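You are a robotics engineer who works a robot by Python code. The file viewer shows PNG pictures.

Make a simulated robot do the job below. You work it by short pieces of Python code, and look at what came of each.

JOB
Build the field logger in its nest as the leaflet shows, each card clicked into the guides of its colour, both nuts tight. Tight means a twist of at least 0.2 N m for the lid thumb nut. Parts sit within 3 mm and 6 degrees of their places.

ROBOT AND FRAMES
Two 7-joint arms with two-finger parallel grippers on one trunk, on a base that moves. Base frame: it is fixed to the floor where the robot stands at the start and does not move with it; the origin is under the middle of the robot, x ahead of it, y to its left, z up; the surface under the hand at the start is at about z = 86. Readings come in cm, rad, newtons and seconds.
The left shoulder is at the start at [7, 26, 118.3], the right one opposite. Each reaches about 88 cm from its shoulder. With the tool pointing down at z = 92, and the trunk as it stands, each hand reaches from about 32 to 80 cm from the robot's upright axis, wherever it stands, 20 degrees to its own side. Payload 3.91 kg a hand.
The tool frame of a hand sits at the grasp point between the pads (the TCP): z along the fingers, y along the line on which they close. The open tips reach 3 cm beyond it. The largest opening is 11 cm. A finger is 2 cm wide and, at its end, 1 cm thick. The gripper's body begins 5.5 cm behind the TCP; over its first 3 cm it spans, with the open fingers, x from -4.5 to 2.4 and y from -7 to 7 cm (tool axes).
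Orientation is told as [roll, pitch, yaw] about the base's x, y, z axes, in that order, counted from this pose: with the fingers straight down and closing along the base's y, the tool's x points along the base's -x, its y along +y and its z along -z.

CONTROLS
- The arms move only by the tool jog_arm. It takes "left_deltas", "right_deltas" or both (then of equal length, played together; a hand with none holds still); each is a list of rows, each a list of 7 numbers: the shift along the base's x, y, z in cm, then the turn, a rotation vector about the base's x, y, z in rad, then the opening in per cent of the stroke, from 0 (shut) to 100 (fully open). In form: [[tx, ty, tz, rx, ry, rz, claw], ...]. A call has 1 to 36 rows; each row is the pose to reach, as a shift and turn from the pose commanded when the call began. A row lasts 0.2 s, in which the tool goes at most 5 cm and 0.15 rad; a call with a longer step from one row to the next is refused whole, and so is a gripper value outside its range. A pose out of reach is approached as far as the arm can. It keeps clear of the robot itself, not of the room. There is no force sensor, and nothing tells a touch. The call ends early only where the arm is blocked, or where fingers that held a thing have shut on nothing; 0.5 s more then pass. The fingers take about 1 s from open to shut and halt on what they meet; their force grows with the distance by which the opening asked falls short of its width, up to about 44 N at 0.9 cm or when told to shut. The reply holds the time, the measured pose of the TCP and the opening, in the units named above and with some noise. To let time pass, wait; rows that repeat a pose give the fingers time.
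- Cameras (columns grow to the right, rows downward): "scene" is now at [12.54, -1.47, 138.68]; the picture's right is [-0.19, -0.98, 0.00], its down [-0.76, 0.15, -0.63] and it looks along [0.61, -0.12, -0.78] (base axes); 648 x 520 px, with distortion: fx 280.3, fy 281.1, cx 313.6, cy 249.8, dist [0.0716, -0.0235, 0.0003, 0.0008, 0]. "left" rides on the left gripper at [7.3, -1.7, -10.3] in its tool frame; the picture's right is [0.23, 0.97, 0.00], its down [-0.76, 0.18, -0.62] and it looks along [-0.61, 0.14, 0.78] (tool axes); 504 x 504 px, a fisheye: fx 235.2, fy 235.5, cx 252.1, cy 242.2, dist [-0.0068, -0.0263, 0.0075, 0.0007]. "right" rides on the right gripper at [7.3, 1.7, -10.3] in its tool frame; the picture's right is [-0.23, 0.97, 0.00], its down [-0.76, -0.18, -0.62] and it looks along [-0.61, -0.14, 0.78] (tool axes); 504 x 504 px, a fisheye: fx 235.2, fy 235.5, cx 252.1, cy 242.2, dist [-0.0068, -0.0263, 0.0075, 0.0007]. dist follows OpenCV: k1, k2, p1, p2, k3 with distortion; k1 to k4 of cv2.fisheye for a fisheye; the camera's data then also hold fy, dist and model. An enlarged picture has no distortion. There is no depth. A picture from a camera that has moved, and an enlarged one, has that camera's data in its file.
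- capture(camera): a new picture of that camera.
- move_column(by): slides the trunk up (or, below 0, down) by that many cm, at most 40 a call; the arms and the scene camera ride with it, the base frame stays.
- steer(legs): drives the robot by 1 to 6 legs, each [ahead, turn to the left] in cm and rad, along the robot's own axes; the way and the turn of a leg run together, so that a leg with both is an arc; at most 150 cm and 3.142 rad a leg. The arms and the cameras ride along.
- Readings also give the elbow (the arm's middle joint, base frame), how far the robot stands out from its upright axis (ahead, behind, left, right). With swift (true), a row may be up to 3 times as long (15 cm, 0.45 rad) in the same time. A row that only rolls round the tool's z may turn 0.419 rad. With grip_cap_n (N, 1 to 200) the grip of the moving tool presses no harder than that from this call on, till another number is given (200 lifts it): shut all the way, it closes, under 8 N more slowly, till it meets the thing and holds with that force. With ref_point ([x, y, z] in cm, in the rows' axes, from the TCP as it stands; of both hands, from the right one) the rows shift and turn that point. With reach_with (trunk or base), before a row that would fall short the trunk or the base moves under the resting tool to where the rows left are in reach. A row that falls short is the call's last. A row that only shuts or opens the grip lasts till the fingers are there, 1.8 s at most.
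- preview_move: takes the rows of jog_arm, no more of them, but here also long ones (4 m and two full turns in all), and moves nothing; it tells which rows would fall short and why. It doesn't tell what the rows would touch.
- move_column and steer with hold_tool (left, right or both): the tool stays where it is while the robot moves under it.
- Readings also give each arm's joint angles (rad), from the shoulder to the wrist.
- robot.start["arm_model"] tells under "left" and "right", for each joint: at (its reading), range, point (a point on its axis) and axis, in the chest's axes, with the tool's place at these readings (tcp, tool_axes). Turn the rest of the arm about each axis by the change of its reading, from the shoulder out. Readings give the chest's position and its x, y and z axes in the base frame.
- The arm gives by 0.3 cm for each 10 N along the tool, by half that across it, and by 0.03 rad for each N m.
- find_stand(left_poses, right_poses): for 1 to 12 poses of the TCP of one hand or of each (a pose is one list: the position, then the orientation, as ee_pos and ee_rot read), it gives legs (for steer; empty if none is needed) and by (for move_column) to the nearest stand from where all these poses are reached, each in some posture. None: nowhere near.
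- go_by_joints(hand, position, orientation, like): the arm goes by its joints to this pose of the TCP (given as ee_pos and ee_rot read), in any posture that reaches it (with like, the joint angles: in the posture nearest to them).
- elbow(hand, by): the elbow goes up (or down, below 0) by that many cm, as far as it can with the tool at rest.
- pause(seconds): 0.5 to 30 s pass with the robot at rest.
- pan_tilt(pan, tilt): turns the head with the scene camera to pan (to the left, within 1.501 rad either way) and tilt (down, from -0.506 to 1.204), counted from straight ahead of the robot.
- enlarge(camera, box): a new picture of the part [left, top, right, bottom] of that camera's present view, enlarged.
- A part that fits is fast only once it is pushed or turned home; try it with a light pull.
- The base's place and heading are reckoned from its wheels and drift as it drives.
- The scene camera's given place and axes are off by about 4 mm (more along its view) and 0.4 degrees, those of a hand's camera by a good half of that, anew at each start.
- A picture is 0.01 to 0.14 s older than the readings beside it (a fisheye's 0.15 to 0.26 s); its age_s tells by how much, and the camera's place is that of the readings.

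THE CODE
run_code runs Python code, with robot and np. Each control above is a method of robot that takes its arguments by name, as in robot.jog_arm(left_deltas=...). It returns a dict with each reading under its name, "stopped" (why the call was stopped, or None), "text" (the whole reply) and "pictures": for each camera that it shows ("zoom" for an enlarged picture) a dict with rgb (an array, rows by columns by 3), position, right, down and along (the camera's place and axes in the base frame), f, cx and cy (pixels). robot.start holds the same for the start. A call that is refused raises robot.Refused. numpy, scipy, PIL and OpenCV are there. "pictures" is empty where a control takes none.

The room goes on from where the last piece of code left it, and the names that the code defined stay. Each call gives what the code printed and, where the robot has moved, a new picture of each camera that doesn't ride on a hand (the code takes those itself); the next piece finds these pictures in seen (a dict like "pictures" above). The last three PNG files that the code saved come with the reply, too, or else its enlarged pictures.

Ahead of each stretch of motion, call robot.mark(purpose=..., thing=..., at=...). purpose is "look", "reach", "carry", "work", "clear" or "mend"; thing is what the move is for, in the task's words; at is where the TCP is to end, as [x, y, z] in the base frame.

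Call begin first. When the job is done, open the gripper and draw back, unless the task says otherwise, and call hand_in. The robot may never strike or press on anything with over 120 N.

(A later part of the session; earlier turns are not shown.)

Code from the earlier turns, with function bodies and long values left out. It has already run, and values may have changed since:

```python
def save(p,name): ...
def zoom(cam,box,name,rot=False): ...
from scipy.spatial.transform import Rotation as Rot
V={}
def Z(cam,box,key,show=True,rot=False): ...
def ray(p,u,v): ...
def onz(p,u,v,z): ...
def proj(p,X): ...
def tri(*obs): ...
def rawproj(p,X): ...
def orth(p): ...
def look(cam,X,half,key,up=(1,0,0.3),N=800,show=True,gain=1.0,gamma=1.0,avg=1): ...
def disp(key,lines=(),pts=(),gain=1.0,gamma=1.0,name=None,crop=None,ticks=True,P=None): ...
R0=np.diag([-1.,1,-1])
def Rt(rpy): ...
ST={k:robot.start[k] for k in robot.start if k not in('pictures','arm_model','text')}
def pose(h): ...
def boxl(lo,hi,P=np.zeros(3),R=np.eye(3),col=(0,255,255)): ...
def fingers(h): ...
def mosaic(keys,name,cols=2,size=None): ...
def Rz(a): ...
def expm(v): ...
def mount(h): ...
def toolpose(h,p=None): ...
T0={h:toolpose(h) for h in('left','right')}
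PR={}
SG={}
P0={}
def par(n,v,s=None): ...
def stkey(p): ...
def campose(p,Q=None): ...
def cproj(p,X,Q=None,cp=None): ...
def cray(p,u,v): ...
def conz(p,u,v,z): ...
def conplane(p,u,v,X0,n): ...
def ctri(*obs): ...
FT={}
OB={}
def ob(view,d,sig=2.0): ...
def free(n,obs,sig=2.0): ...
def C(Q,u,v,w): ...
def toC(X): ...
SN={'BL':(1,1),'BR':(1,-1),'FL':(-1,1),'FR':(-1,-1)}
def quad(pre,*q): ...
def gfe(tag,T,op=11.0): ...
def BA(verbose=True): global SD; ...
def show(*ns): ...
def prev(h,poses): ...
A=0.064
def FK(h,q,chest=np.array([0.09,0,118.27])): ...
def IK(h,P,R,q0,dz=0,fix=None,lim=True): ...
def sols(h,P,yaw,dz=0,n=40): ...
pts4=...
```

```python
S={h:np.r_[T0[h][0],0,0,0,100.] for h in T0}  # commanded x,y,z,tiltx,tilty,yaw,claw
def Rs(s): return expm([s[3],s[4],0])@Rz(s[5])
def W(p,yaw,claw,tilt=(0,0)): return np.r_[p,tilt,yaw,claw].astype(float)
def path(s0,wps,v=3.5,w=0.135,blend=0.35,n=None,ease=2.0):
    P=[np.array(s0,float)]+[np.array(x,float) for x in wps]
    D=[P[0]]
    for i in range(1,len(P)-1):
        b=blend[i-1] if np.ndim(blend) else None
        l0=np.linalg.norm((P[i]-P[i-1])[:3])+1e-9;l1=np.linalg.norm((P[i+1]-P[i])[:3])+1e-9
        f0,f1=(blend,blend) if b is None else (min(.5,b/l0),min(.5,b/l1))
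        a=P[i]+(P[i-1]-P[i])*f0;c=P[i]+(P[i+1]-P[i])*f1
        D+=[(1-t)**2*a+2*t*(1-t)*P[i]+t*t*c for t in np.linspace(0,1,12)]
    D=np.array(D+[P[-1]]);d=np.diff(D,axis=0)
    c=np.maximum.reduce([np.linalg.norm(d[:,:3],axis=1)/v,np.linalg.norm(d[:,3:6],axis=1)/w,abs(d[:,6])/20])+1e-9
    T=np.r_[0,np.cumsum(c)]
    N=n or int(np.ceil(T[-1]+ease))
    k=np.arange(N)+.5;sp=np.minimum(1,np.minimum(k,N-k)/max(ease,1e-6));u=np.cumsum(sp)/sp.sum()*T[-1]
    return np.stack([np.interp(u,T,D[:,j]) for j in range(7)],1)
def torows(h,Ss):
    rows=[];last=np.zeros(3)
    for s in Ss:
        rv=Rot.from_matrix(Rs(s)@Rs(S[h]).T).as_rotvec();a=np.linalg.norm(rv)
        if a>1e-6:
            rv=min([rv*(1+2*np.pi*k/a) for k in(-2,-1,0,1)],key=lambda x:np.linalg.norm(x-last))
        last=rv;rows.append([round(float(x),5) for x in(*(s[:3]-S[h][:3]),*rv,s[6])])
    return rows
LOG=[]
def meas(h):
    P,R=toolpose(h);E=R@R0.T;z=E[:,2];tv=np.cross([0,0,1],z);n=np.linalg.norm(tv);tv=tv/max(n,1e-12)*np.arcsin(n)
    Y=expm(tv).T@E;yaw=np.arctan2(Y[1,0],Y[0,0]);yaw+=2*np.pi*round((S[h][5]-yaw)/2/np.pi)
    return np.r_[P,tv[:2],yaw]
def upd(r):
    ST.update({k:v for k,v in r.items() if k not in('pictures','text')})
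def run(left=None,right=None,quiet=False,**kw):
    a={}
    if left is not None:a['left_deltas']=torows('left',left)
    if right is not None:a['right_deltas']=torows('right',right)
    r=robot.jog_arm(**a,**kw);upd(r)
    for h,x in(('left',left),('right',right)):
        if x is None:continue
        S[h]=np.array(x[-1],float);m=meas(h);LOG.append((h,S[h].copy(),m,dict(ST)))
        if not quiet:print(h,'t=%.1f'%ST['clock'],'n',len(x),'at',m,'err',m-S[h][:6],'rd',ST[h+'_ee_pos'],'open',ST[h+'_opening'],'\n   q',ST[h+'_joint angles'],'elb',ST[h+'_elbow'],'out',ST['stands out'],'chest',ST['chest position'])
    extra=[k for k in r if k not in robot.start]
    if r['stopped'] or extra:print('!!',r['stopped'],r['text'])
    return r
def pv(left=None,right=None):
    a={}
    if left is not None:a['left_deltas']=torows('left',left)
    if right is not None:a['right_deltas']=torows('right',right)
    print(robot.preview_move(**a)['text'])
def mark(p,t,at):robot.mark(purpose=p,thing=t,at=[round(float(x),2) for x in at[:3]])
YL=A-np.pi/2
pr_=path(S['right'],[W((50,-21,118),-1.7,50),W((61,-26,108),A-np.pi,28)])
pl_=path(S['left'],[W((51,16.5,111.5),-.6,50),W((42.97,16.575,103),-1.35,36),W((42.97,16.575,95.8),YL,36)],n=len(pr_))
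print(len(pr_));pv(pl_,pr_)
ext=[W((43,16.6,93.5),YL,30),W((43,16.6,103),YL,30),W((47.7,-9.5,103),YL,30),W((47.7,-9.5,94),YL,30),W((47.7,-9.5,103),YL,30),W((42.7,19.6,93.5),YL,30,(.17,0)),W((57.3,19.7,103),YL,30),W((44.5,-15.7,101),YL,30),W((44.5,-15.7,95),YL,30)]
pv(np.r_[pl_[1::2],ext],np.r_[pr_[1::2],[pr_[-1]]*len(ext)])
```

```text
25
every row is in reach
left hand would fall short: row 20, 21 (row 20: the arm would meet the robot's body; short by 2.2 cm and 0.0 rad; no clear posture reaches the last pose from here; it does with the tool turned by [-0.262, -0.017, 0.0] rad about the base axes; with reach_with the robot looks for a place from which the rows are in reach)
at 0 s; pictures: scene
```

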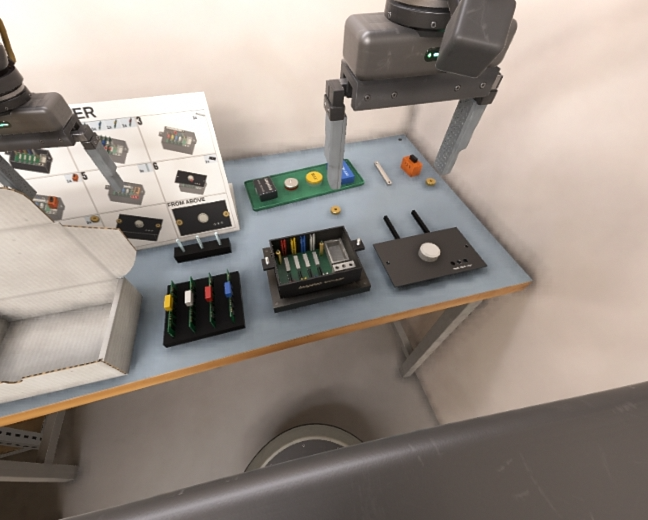

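```python
mark('reach','white card',[42.97,16.575,93.45])
r=run(pl_,pr_)
def cardl(c0,yaw,R=None,h=4.2):
    R=Rz(yaw) if R is None else R;c0=np.array(c0)
    return boxl([-5.5,-.08,-h],[5.5,.08,0],c0,R)+boxl([-1.3,-.5,0],[1.3,.5,1.27],c0,R,(255,255,0))
def D(key,lines=(),pts=(),**k): disp(key,lines,pts,P=cproj,**k)
def fing(h,col=(255,0,255)):
    P,R=toolpose(h);w=ST[h+'_opening']/2+.09
    return boxl([-1,w,1.5],[1,w+.8,3],P,R,col)+boxl([-1,-w-.8,1.5],[1,-w,3],P,R,col)
look('left',[43,15,90.5],7.5,'l1',up=(0,-1,0.3),N=1100,gamma=.7)
look('right',[47.6,-8.4,91],11,'r1',up=(0,0,1),N=1100,gamma=.6)
look('left',[47.6,-8.4,91],11,'l1c',up=(0,0,1),N=1100,gamma=.6)
```

```text
left t=5.8 n 25 at [42.965 16.457 95.716  0.003  0.002 -1.503] err [-0.005 -0.118 -0.084  0.003  0.002  0.004] rd [43.0, 16.45, 95.72] open 3.95 
   q [2.091, 0.344, -2.178, 2.182, -0.967, 0.182, 1.806] elb [39.62, 36.32, 135.0] out [71.1, 28.4, 43.8, 45.1] chest [0.09, -0.01, 118.25]
right t=5.8 n 25 at [ 61.032 -25.908 107.882  -0.001   0.002  -3.084] err [ 0.032  0.092 -0.118 -0.001  0.002 -0.007] rd [60.88, -25.89, 108.08] open 3.33 
   q [2.143, 0.351, -2.201, 1.323, -1.312, 0.616, -0.75] elb [38.46, -36.73, 136.51] out [71.1, 28.4, 43.8, 45.1] chest [0.09, -0.01, 118.25]
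!! None clock: 5.8
left_ee_pos: [43.0, 16.45, 95.72]
left_ee_rot: [0.0, 0.003, -1.504]
left_opening: 3.95
left_joint angles: [2.091, 0.344, -2.178, 2.182, -0.967, 0.182, 1.806]
left_elbow: [39.62, 36.32, 135.0]
right_ee_pos: [60.88, -25.89, 108.08]
right_ee_rot: [0.001, -0.001, -3.083]
right_opening: 3.33
right_joint angles: [2.143, 0.351, -2.201, 1.323, -1.312, 0.616, -0.75]
right_elbow: [38.46, -36.73, 136.51]
left joints allow a turn about the tool's z of: [4.712, -1.222]
right joints allow a turn about the tool's z of: [3.84, -2.443]
trunk travel left (down, up): [-69.3, 24.7]
robot x, y, heading: [-0.04, -0.26, -0.001]
stands out: [71.1, 28.4, 43.8, 45.1]
chest position: [0.09, -0.01, 118.25]
chest axes: [[1.0, 0.0, -0.0002], [0.0, 1.0, 0.0], [0.0002, 0.0, 1.0]]
head pan, tilt: [-0.194, 0.894]
at 6 s; pictures: scene, l1.png, r1.png, l1c.png
```

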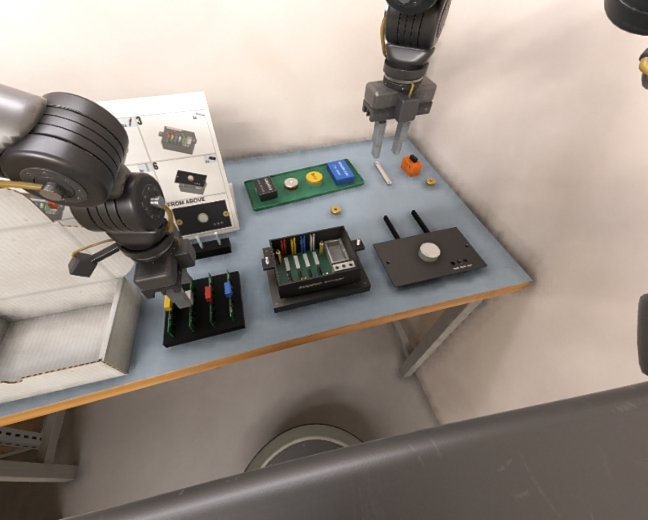

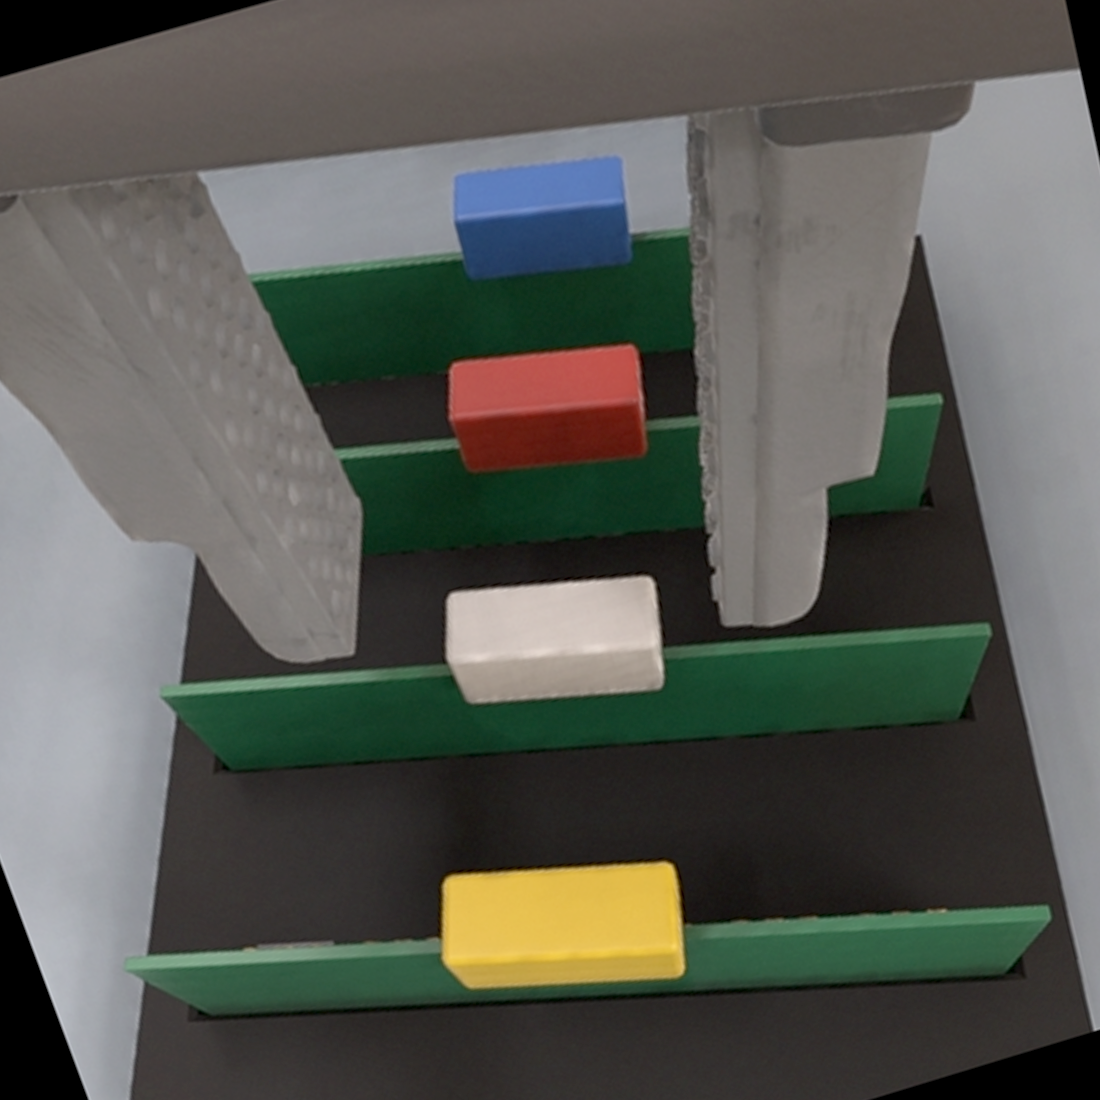

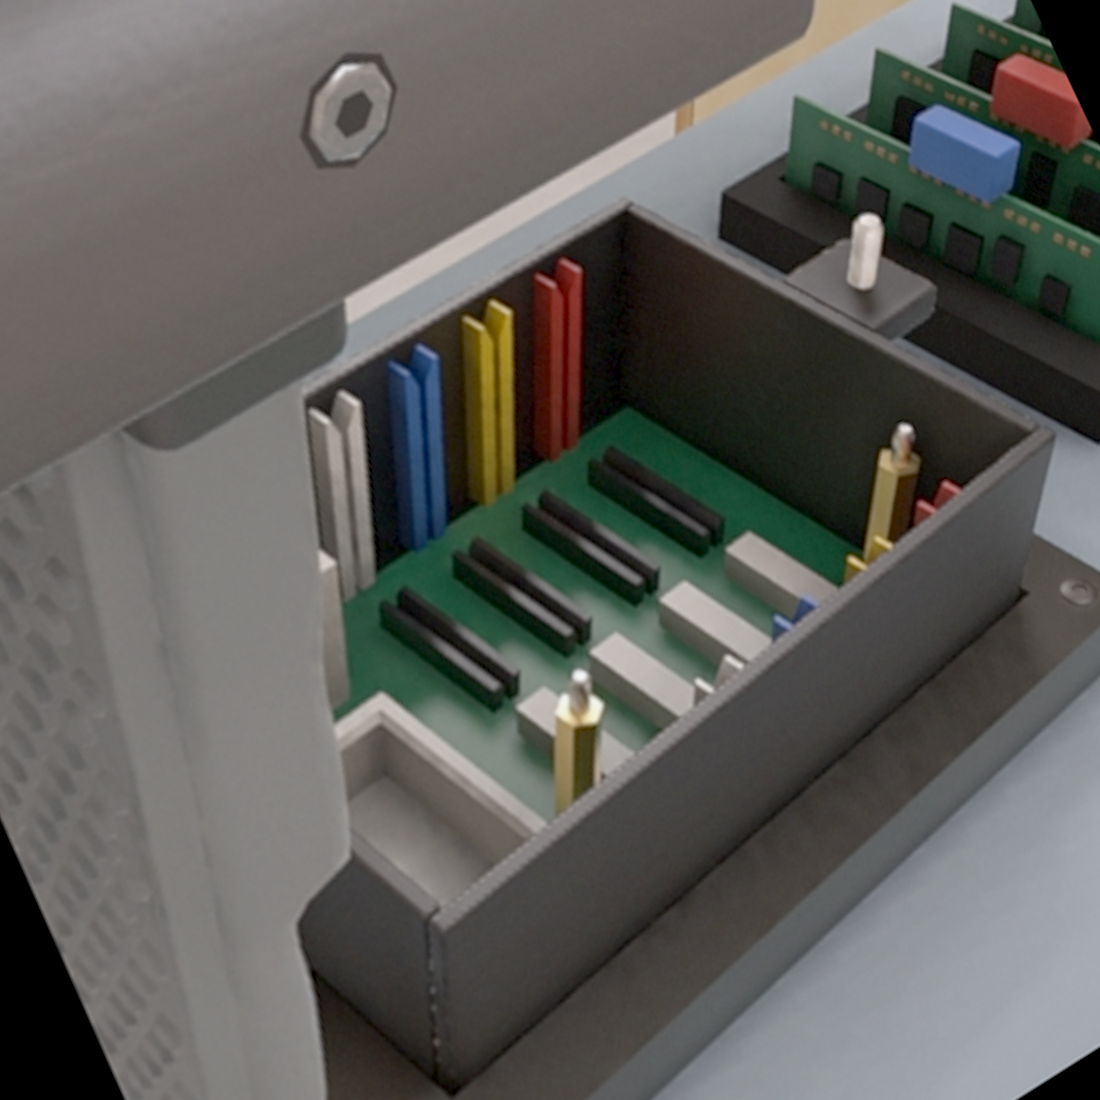

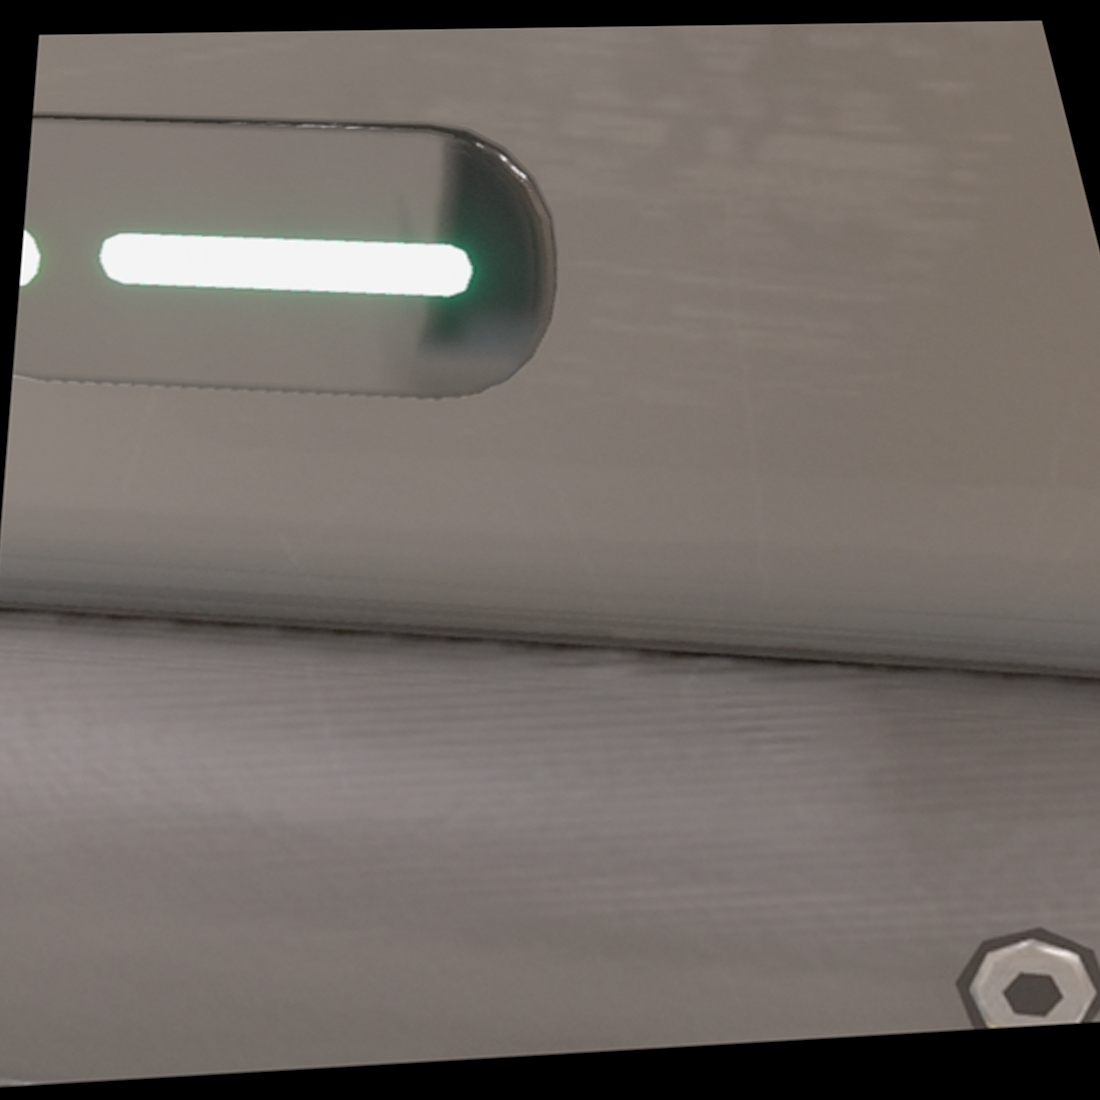

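```python
KNOWN=set(r.keys())
def run(left=None,right=None,quiet=False,**kw):
    a={}
    if left is not None:a['left_deltas']=torows('left',left)
    if right is not None:a['right_deltas']=torows('right',right)
    r=robot.jog_arm(**a,**kw);upd(r)
    for h,x in(('left',left),('right',right)):
        if x is None:continue
        S[h]=np.array(x[-1],float);m=meas(h);LOG.append((h,S[h].copy(),m,dict(ST)))
        if not quiet:print(h,'t=%.1f'%ST['clock'],'n',len(x),'at',m,'err',m-S[h][:6],'rd',ST[h+'_ee_pos'],'fk',fkpos(h),'open',ST[h+'_opening'],'\n   q',ST[h+'_joint angles'],'elb',ST[h+'_elbow'],'out',ST['stands out'],'chest',ST['chest position'])
    extra=[k for k in r if k not in KNOWN]
    if r['stopped'] or extra:print('!!',r['stopped'],r['text'])
    return r
def fkpos(h):
    p=FK(h,ST[h+'_joint angles'],np.zeros(3))[0];return np.array(ST['chest position'])+p@np.array(ST['chest axes'])
for h in S:print(fkpos(h),meas(h),ST[h+'_ee_pos'])
o1={'Wback':(162,691),'Wfront':(990,629),'Yback':(127,963),'Yfront':(1049,912),'Rfront':(942,398)}
o2={'cFL':(629,200),'cBL':(1055,433),'cBR':(443,930),'studL':(869,220),'postL':(905,429),'postR':(581,677),'nBL':(1078,592),'poFL':(382,692),'piFL':(383,720),'Bfront':(796,97),'Rfront':(877,50),'Wfront':(953,6),'g0FL':(748,531),'g0FR':(725,549),'g1FL':(685,582),'g1FR':(659,601),'g2FL':(617,632),'g2FR':(590,653),'g3FL':(544,687),'g3FR':(516,708)}
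for v,o in(('l1',o1),('r1',o2)):
    print(v,{n:tuple(np.round(cproj(V[v],FT[n](PR))-uv,1).tolist()) for n,uv in o.items()});ob(v,o)
gfe('L1',toolpose('left'),3.96);ob('l1',{'L1np':(356,657),'L1fp':(363,505),'L1nm':(720,627)},5)
par('guide',[5.15,5.6,.4,-.6])
for i in range(4):
    for n,(a,b) in SN.items():
        FT['gi%d'%i+n]=lambda Q,a=a,b=b,i=i:C(Q,a*Q['guide'][0],Q['slot'][0]-i*Q['slot'][1]+b*Q['guide'][2],Q['guide'][3])
        FT['go%d'%i+n]=lambda Q,a=a,b=b,i=i:C(Q,a*Q['guide'][1],Q['slot'][0]-i*Q['slot'][1]+b*Q['guide'][2],Q['guide'][3])
ob('r1',{'go0FL':(561,259),'gi0FL':(582,269),'go0FR':(537,274),'gi0FR':(556,285),'go1FL':(493,301),'gi1FL':(512,312),'go1FR':(464,318),'gi1FR':(483,329),'go2FL':(419,346),'gi2FL':(438,357),'go2FR':(390,362),'gi2FR':(408,374),'go3FL':(341,392),'gi3FL':(360,404)},3)
BA();show('scene','left','right','case','cdim','slot','guide','card','kY','kW','kR','kB','tip',*[n for n in PR if n.startswith('st_')])
```

```text
[43.006 16.51  95.758] [42.965 16.457 95.716  0.003  0.002 -1.503] [43.0, 16.45, 95.72]
[ 60.973 -26.06  108.016] [ 61.032 -25.908 107.882  -0.001   0.002  -3.084] [60.88, -25.89, 108.08]
l1 {'Wback': (-7.6, -2.8), 'Wfront': (-5.0, -1.8), 'Yback': (-9.5, -2.8), 'Yfront': (-6.4, -0.5), 'Rfront': (-5.1, -2.1)}
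r1 {'cFL': (-27.1, -9.8), 'cBL': (-22.1, -10.9), 'cBR': (-22.4, -4.7), 'studL': (-22.7, -8.7), 'postL': (-21.4, -8.5), 'postR': (-21.7, -7.6), 'nBL': (-17.8, -8.2), 'poFL': (-22.5, -7.3), 'piFL': (-25.0, -14.8), 'Bfront': (-24.8, -9.7), 'Rfront': (-25.5, -10.5), 'Wfront': (-25.6, -11.8), 'g0FL': (-20.5, -7.2), 'g0FR': (-22.2, -6.4), 'g1FL': (-22.2, -9.0), 'g1FR': (-22.2, -8.2), 'g2FL': (-22.3, -7.1), 'g2FR': (-22.8, -7.2), 'g3FL': (-21.3, -7.4), 'g3FR': (-22.3, -6.3)}
s_c rms 1.4 []; r_c rms 1.3 []; l_c rms 2.6 [('poBL', (np.float64(-2.5), np.float64(-8.7)))]; l_rack rms 2.8 [('YtBL', (np.float64(-1.5), np.float64(6.4)))]; r_rack rms 2.2 [('BtFR', (np.float64(0.1), np.float64(-5.0)))]; s_rack rms 1.3 []; l_p rms 0.9 []; r_p rms 1.2 []; s_p rms 1.3 []; s_l rms 0.7 []; r_l rms 0.7 []; g_left0 rms 3.0 []; g_left1 rms 1.4 []; g_left2 rms 2.4 []; g_left3 rms 2.9 []; g_right0 rms 4.3 []; g_right1 rms 2.3 []; g_right2 rms 1.1 []; g_right3 rms 1.9 []; g_s0 rms 0.8 []; g_s1 rms 0.3 []; g_s2 rms 1.6 []; g_left4 rms 1.6 []; g_left5 rms 3.7 []; g_right4 rms 5.8 []; g_right5 rms 1.6 []; g_s3 rms 1.2 []; g_s4 rms 2.5 []; l1 rms 3.4 []; r1 rms 2.7 [('cFL', (np.float64(-5.5), np.float64(-1.6))), ('Bfront', (np.float64(-4.9), np.float64(-1.5))), ('Rfront', (np.float64(-5.4), np.float64(-2.5))), ('Wfront', (np.float64(-6.0), np.float64(-3.8)))]; 
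scene [ 0.274 -0.244  0.02  -0.007 -0.005 -0.005] +- [0.044 0.054 0.062 0.001 0.001 0.001]
left [ 0.032 -0.038  0.132  0.     0.007 -0.003] +- [0.022 0.04  0.058 0.001 0.001 0.001]
right [-0.107  0.013 -0.055 -0.    -0.001 -0.002] +- [0.025 0.042 0.059 0.001 0.001 0.001]
case [47.704 -8.411 92.772  0.067] +- [0.023 0.018 0.064 0.001]
cdim [5.901 8.444] +- [0.015 0.014]
slot [5.598 2.197] +- [0.016 0.006]
guide [ 4.932  5.516  0.418 -0.253] +- [0.04  0.041 0.021 0.039]
card [ 5.478 90.26   1.311  0.49   1.282] +- [0.008 0.062 0.011 0.01  0.023]
kY [42.722 20.165  0.069] +- [0.022 0.021 0.003]
kW [42.969 16.593  0.068] +- [0.022 0.021 0.002]
kR [43.228 13.006  0.069] +- [0.023 0.022 0.003]
kB [43.474  9.424  0.067] +- [0.022 0.019 0.003]
tip [0.974 5.564 2.97 ] +- [0.018 0.021 0.047]
st_scene_12.54_-1.47_138.68 [ 0.001 -0.001  0.    -0.    -0.    -0.   ] +- [0.02  0.02  0.02  0.001 0.001 0.001]
st_right_28.67_-12.67_133.06 [-0.028 -0.019  0.002  0.001 -0.001  0.001] +- [0.019 0.019 0.019 0.001 0.001 0.001]
st_left_46.21_25.87_122.73 [-0.015 -0.011  0.006  0.    -0.    -0.   ] +- [0.018 0.018 0.019 0.001 0.001 0.001]
st_left_40.79_23.60_106.07 [ 0.015  0.01  -0.005 -0.     0.     0.   ] +- [0.018 0.018 0.019 0.001 0.001 0.001]
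st_right_68.44_-27.18_118.20 [ 0.026  0.019 -0.002 -0.001  0.001 -0.001] +- [0.019 0.019 0.019 0.001 0.001 0.001]
at 6 s; pictures: none, as the robot has not moved
```

```python
MT={h:mount(h) for h in('left','right')}
def campose(p,Q=None):
    Q=Q or PR;d=Q[p['cam']];e=Q.get(stkey(p));Rc=p['Rc'];o=np.array(p['position'])
    o1=o+Rc@d[:3];D=Rc@expm(d[3:])@Rc.T
    if e is not None:
        if 'piv' not in p:p['piv']=o if p['cam']=='scene' else toolpose(p['cam'],p)[0]
        E=expm(e[3:]);o1=p['piv']+e[:3]+E@(o1-p['piv']);D=E@D
    return o1,D
def ctool(p,Q=None):
    if isinstance(p,str):p=V[p]
    if 'T' not in p:p['T']=toolpose(p['cam'],p)
    P,R=p['T'];e=(Q or PR).get(stkey(p))
    return (P,R) if e is None else (P+e[:3],expm(e[3:])@R)
def TW(view,Q,x): P,R=ctool(view,Q);return P+R@np.array(x)
def gfe(tag,view,op=11.0):
    for i,(s,j) in enumerate([(-1,2),(-1,1),(1,1),(1,2)]):FT[tag+'s%d'%i]=lambda Q,s=s,j=j:TW(view,Q,[Q['screw'][0],s*Q['screw'][j],Q['screw'][3]])
    for n,(a,b) in {'nm':(1,-1),'fm':(-1,-1),'np':(1,1),'fp':(-1,1)}.items():FT[tag+n]=lambda Q,a=a,b=b:TW(view,Q,[a*Q['tip'][0],b*(Q['tip'][1]+(op-11)/2),Q['tip'][2]])
gfe('L0','l_c');gfe('R0','r_c');gfe('L1','l1',3.96)
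del OB[('r1','piFL')]
STS=np.array([.06,.06,.06,.002,.002,.002])
for n in PR:
    if n.startswith('st_'):SG[n]=STS.copy()
BA();np.set_printoptions(precision=4);show('scene','left','right','case','cdim','slot','guide','card','kY','kW','kR','kB','tip','screw',*[n for n in PR if n.startswith('st_')]);np.set_printoptions(precision=3)
P,R=toolpose('left');look('scene',P+[0,0,1],9,'s1',up=(0,0,1),N=1000,show=False);D('s1',fing('left'),gamma=.7)
P,R=toolpose('right');look('scene',P+[0,0,3],9,'s1r',up=(0,0,1),N=1000,show=False);D('s1r',fing('right'),gamma=.7);print(V['s1']['position'],V['s1']['Rc'],V['s_c']['Rc'])
```

```text
s_c rms 1.4 []; r_c rms 1.3 []; l_c rms 2.3 []; l_rack rms 2.5 [('YtBL', (np.float64(-1.5), np.float64(5.3)))]; r_rack rms 1.8 []; s_rack rms 1.2 []; l_p rms 0.9 []; r_p rms 1.1 []; s_p rms 1.2 []; s_l rms 0.7 []; r_l rms 0.7 []; g_left0 rms 0.7 []; g_left1 rms 0.9 []; g_left2 rms 1.3 []; g_left3 rms 0.8 []; g_right0 rms 2.4 []; g_right1 rms 0.9 []; g_right2 rms 0.7 []; g_right3 rms 1.7 []; g_s0 rms 0.7 []; g_s1 rms 0.8 []; g_s2 rms 1.1 []; g_left4 rms 1.7 []; g_left5 rms 2.6 []; g_right4 rms 4.9 []; g_right5 rms 2.4 []; g_s3 rms 1.4 []; g_s4 rms 2.9 []; l1 rms 1.4 []; r1 rms 1.4 []; 
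scene [ 0.0913 -0.1846 -0.022  -0.0061 -0.0018 -0.0027] +- [0.0921 0.0967 0.1068 0.0023 0.0022 0.0022]
left [ 0.0413 -0.061   0.0889 -0.0016  0.0044 -0.0005] +- [0.0201 0.041  0.0691 0.002  0.0016 0.0014]
right [-0.1433 -0.0075 -0.1265  0.0003 -0.0016  0.0001] +- [0.0204 0.04   0.0714 0.0016 0.0014 0.0013]
case [47.6188 -8.3814 92.7796  0.0644] +- [0.0417 0.0394 0.0767 0.0015]
cdim [5.9061 8.4417] +- [0.016  0.0169]
slot [5.5913 2.1974] +- [0.0177 0.0067]
guide [ 4.9835  5.5715  0.4179 -0.2799] +- [0.0414 0.0423 0.0209 0.0405]
card [ 5.4773 90.2873  1.3115  0.4893  1.2754] +- [0.0109 0.0766 0.0104 0.01   0.0233]
kY [42.7381 20.1987  0.0654] +- [0.0444 0.0449 0.0027]
kW [42.9687 16.6221  0.0648] +- [0.0437 0.0435 0.0026]
kR [43.2091 13.0336  0.0658] +- [0.0431 0.0424 0.0029]
kB [43.4447  9.4569  0.0633] +- [0.0414 0.0395 0.0029]
tip [0.9778 5.5753 2.9704] +- [0.0188 0.0239 0.0474]
screw [ 2.3448  2.5205  4.5946 -6.4359] +- [0.0397 0.0132 0.0201 0.0662]
st_scene_12.54_-1.47_138.68 [ 0.0048 -0.0046  0.0049  0.0003  0.0008  0.0005] +- [0.0592 0.0589 0.0593 0.0019 0.0019 0.0019]
st_right_28.67_-12.67_133.06 [ 0.0028  0.0381 -0.0705 -0.0001  0.0022 -0.0039] +- [0.0506 0.0486 0.0452 0.0014 0.0016 0.0014]
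st_left_46.21_25.87_122.73 [-0.0193  0.0158 -0.022   0.0001 -0.0004  0.0011] +- [0.0476 0.0487 0.0433 0.0015 0.0017 0.0015]
st_left_40.79_23.60_106.07 [ 0.0619  0.0314  0.0318  0.0003 -0.0006 -0.0001] +- [0.0432 0.0449 0.0454 0.0019 0.0019 0.0017]
st_right_68.44_-27.18_118.20 [-0.0502 -0.0807  0.0563  0.0013  0.0025  0.006 ] +- [0.0542 0.0509 0.0525 0.0015 0.0017 0.0014]
[ 12.55  -1.47 138.66] [[-0.193 -0.765  0.615]
 [-0.981  0.15  -0.121]
 [ 0.    -0.627 -0.779]] [[-0.193 -0.765  0.615]
 [-0.981  0.15  -0.121]
 [ 0.    -0.627 -0.779]]
at 6 s; pictures: s1.png, s1r.png
```

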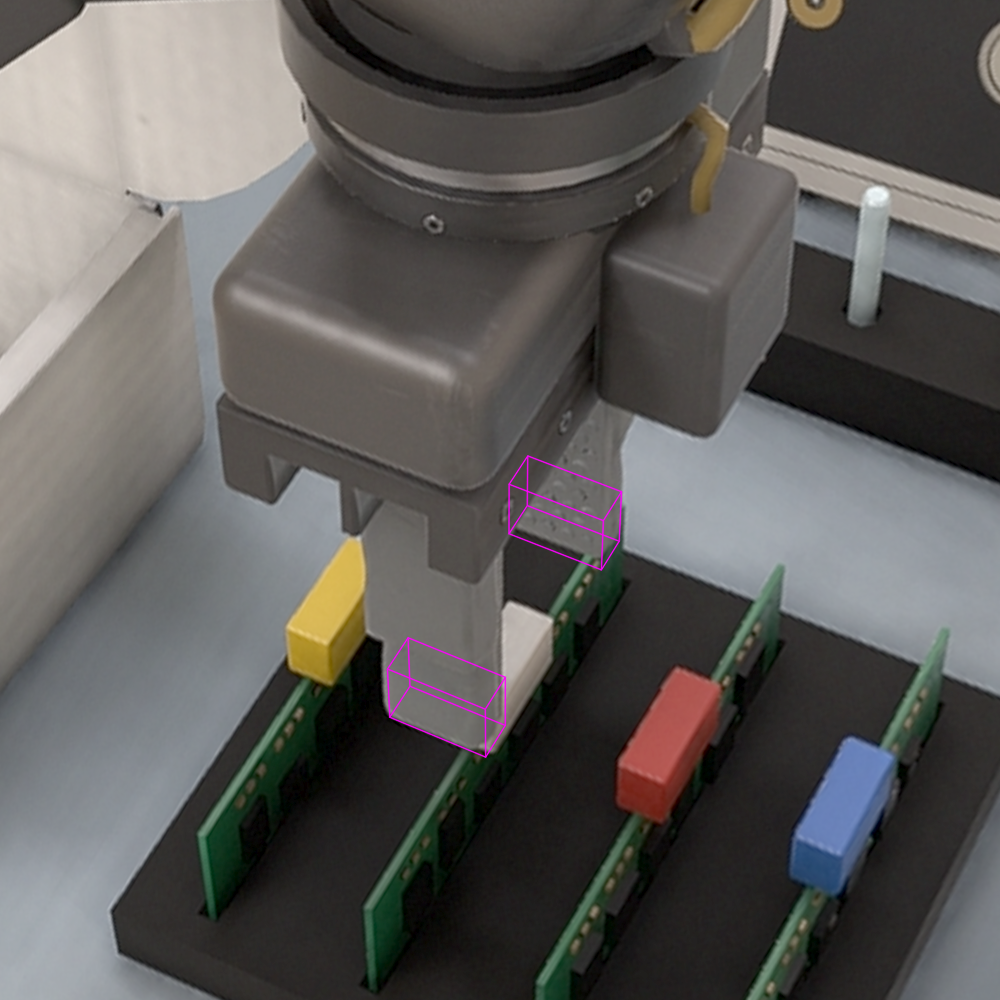

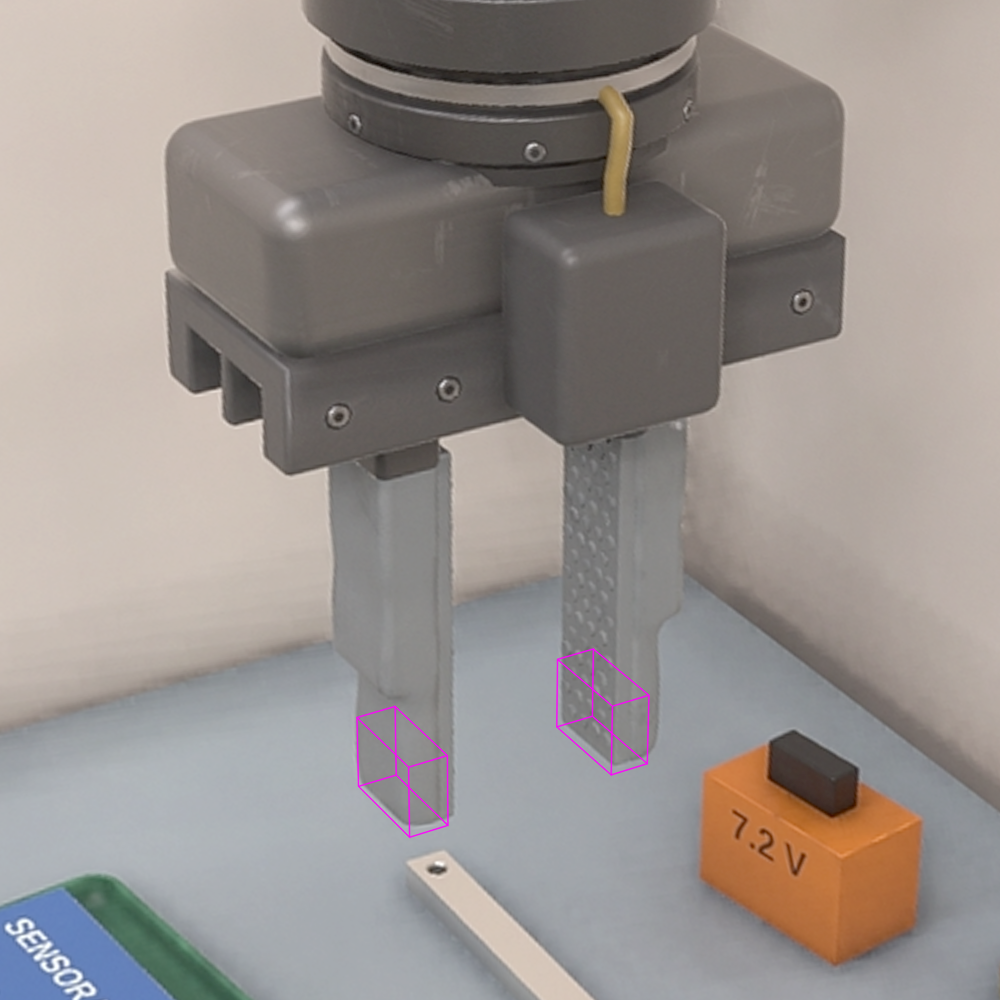

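```python
EPOCH=0
old='st_scene_12.54_-1.47_138.68'
for d_ in(PR,P0,SG):d_['st_scene_0']=d_.pop(old)
for p in V.values():p['epoch']=0
def stkey(p):
    if 'sk' not in p:
        p.setdefault('epoch',EPOCH)
        p['sk']='st_scene_%d'%p['epoch'] if p['cam']=='scene' else 'st_'+p['cam']+'_%.2f_%.2f_%.2f'%tuple(p['position'])
    return p['sk']
_look=look
def look(*a,**k):
    p=_look(*a,**k);stkey(p);return p
def rel(h,d=(0,0,0),rot=(0,0,0),claw=None,s=None):
    s=(S[h] if s is None else s).copy();s[:3]+=d;s[3:6]+=rot
    if claw is not None:s[6]=claw
    return s
g=rel('left',(-.05,.12,-2.3))
mark('reach','white card',g)
r=run(np.r_[path(S['left'],[g],v=1.2,ease=1),[g],[rel('left',s=g,claw=0)]])
look('left',[43,16.6,90.5],7,'l2',up=(0,-1,0.3),N=1100,show=False);D('l2',cardl([*PR['kW'][:2],PR['card'][1]],A,h=2.7),gamma=.7)
look('scene',[43,16.6,90.5],7,'s2',up=(0,0,1),N=900,show=False);D('s2',cardl([*PR['kW'][:2],PR['card'][1]],A,h=2.7),gamma=.7)
```

```text
left t=7.5 n 5 at [42.87  16.661 93.507  0.003  0.002 -1.505] err [-0.05  -0.034  0.007  0.003  0.002  0.002] rd [42.94, 16.53, 93.59] fk [42.947 16.633 93.623] open 2.51 
   q [2.04, 0.339, -2.194, 2.176, -0.962, 0.126, 1.801] elb [40.62, 36.04, 133.01] out [71.1, 28.4, 43.6, 45.1] chest [0.08, -0.01, 118.25]
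at 7 s; pictures: scene, l2.png, s2.png
```

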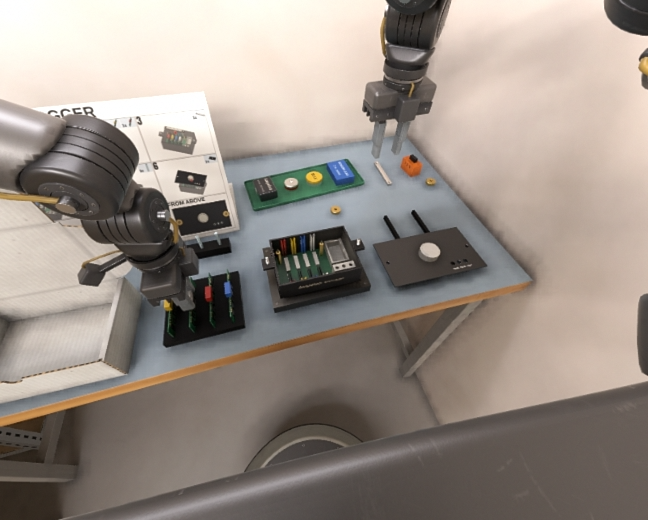

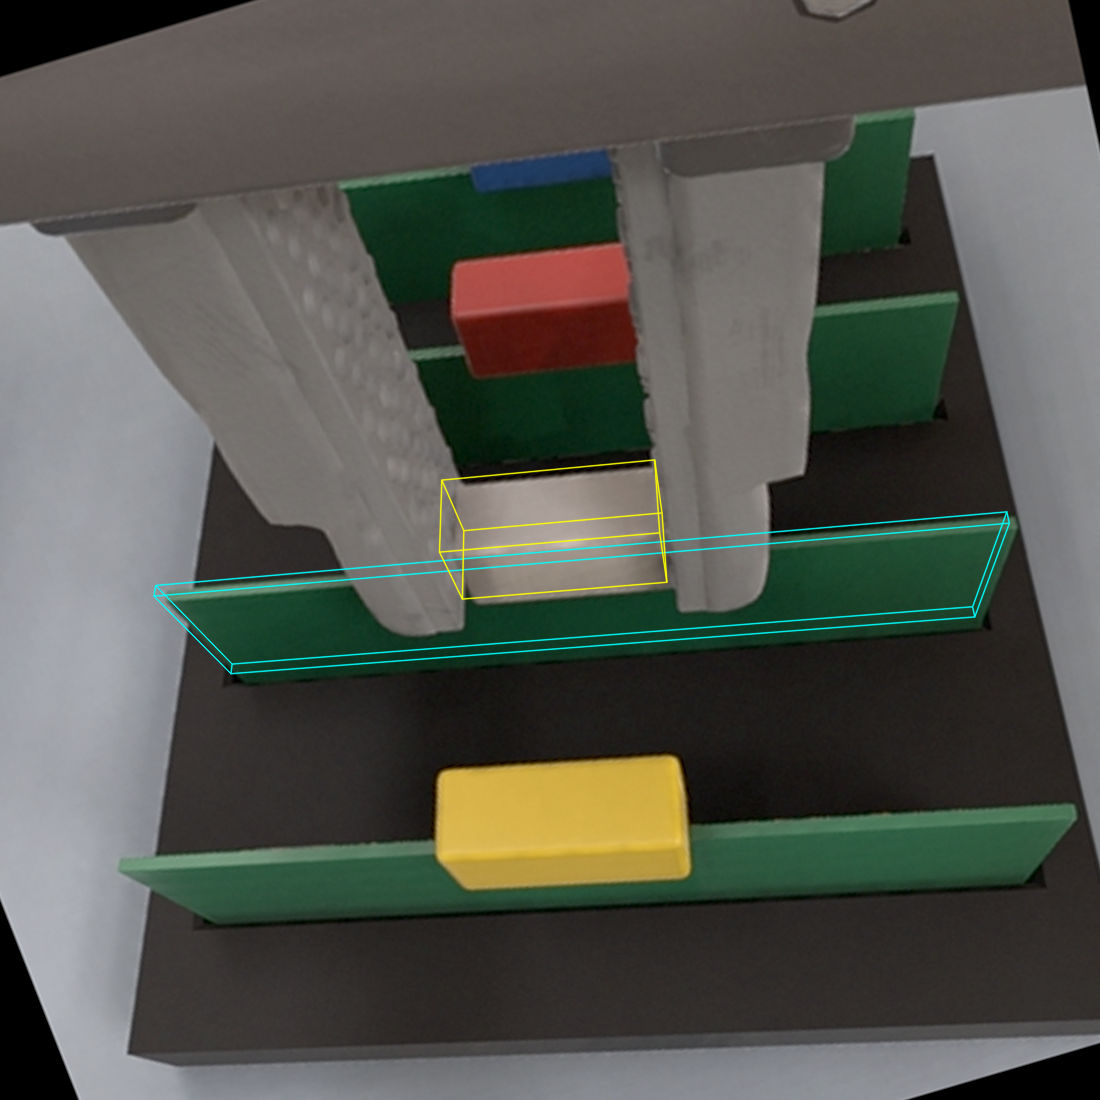

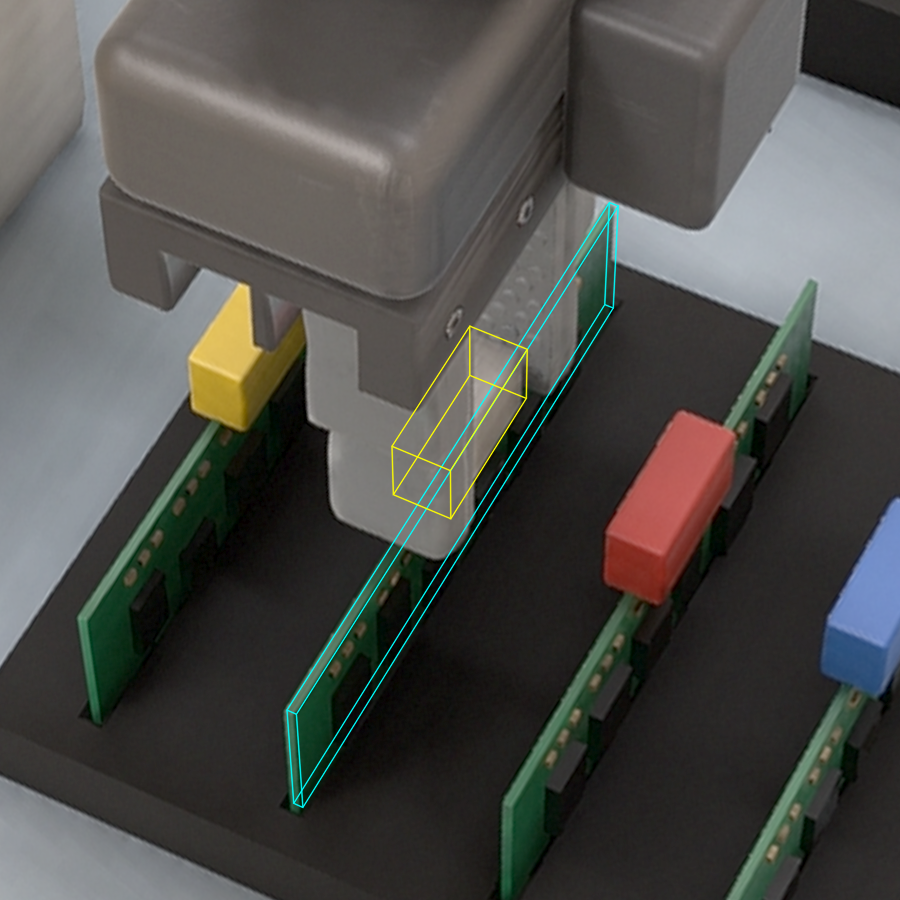

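```python
def slotc(i,w=0): return C(PR,0,PR['slot'][0]-i*PR['slot'][1],w)
G=S['left'].copy();d=slotc(3)[:2]-PR['kW'][:2]
wp=[rel('left',(0,0,9.5)),rel('left',(d[0]*.97,d[1]*.97,10.2)),rel('left',(*d,7.2))]
mark('carry','white card',wp[-1])
r=run(path(S['left'],wp,v=3,blend=[3.5,2.5],ease=2.5))
c0=slotc(3,PR['card'][1]+7.2-PR['case'][2])
look('left',c0+[0,0,-3],7.5,'l3',up=(0,-1,0.3),N=1100,gamma=.6)
look('scene',c0+[0,0,-3.5],9.5,'s3',up=(0,0,1),N=1100,gamma=.6)
look('right',c0+[0,1,-3.5],9,'r3',up=(0,0,1),N=1100,gamma=.6)
```

```text
left t=10.9 n 15 at [ 47.647  -9.346 100.941   0.004   0.002  -1.503] err [ 0.012 -0.038  0.241  0.004  0.002  0.004] rd [47.64, -9.6, 100.98] fk [ 47.681  -9.459 100.936] open 2.51 
   q [2.112, -0.293, -2.047, 1.442, -0.99, 0.592, 1.85] elb [37.92, 12.33, 135.03] out [71.1, 28.4, 33.1, 45.1] chest [0.08, -0.05, 118.22]
at 11 s; pictures: scene, l3.png, s3.png, r3.png
```

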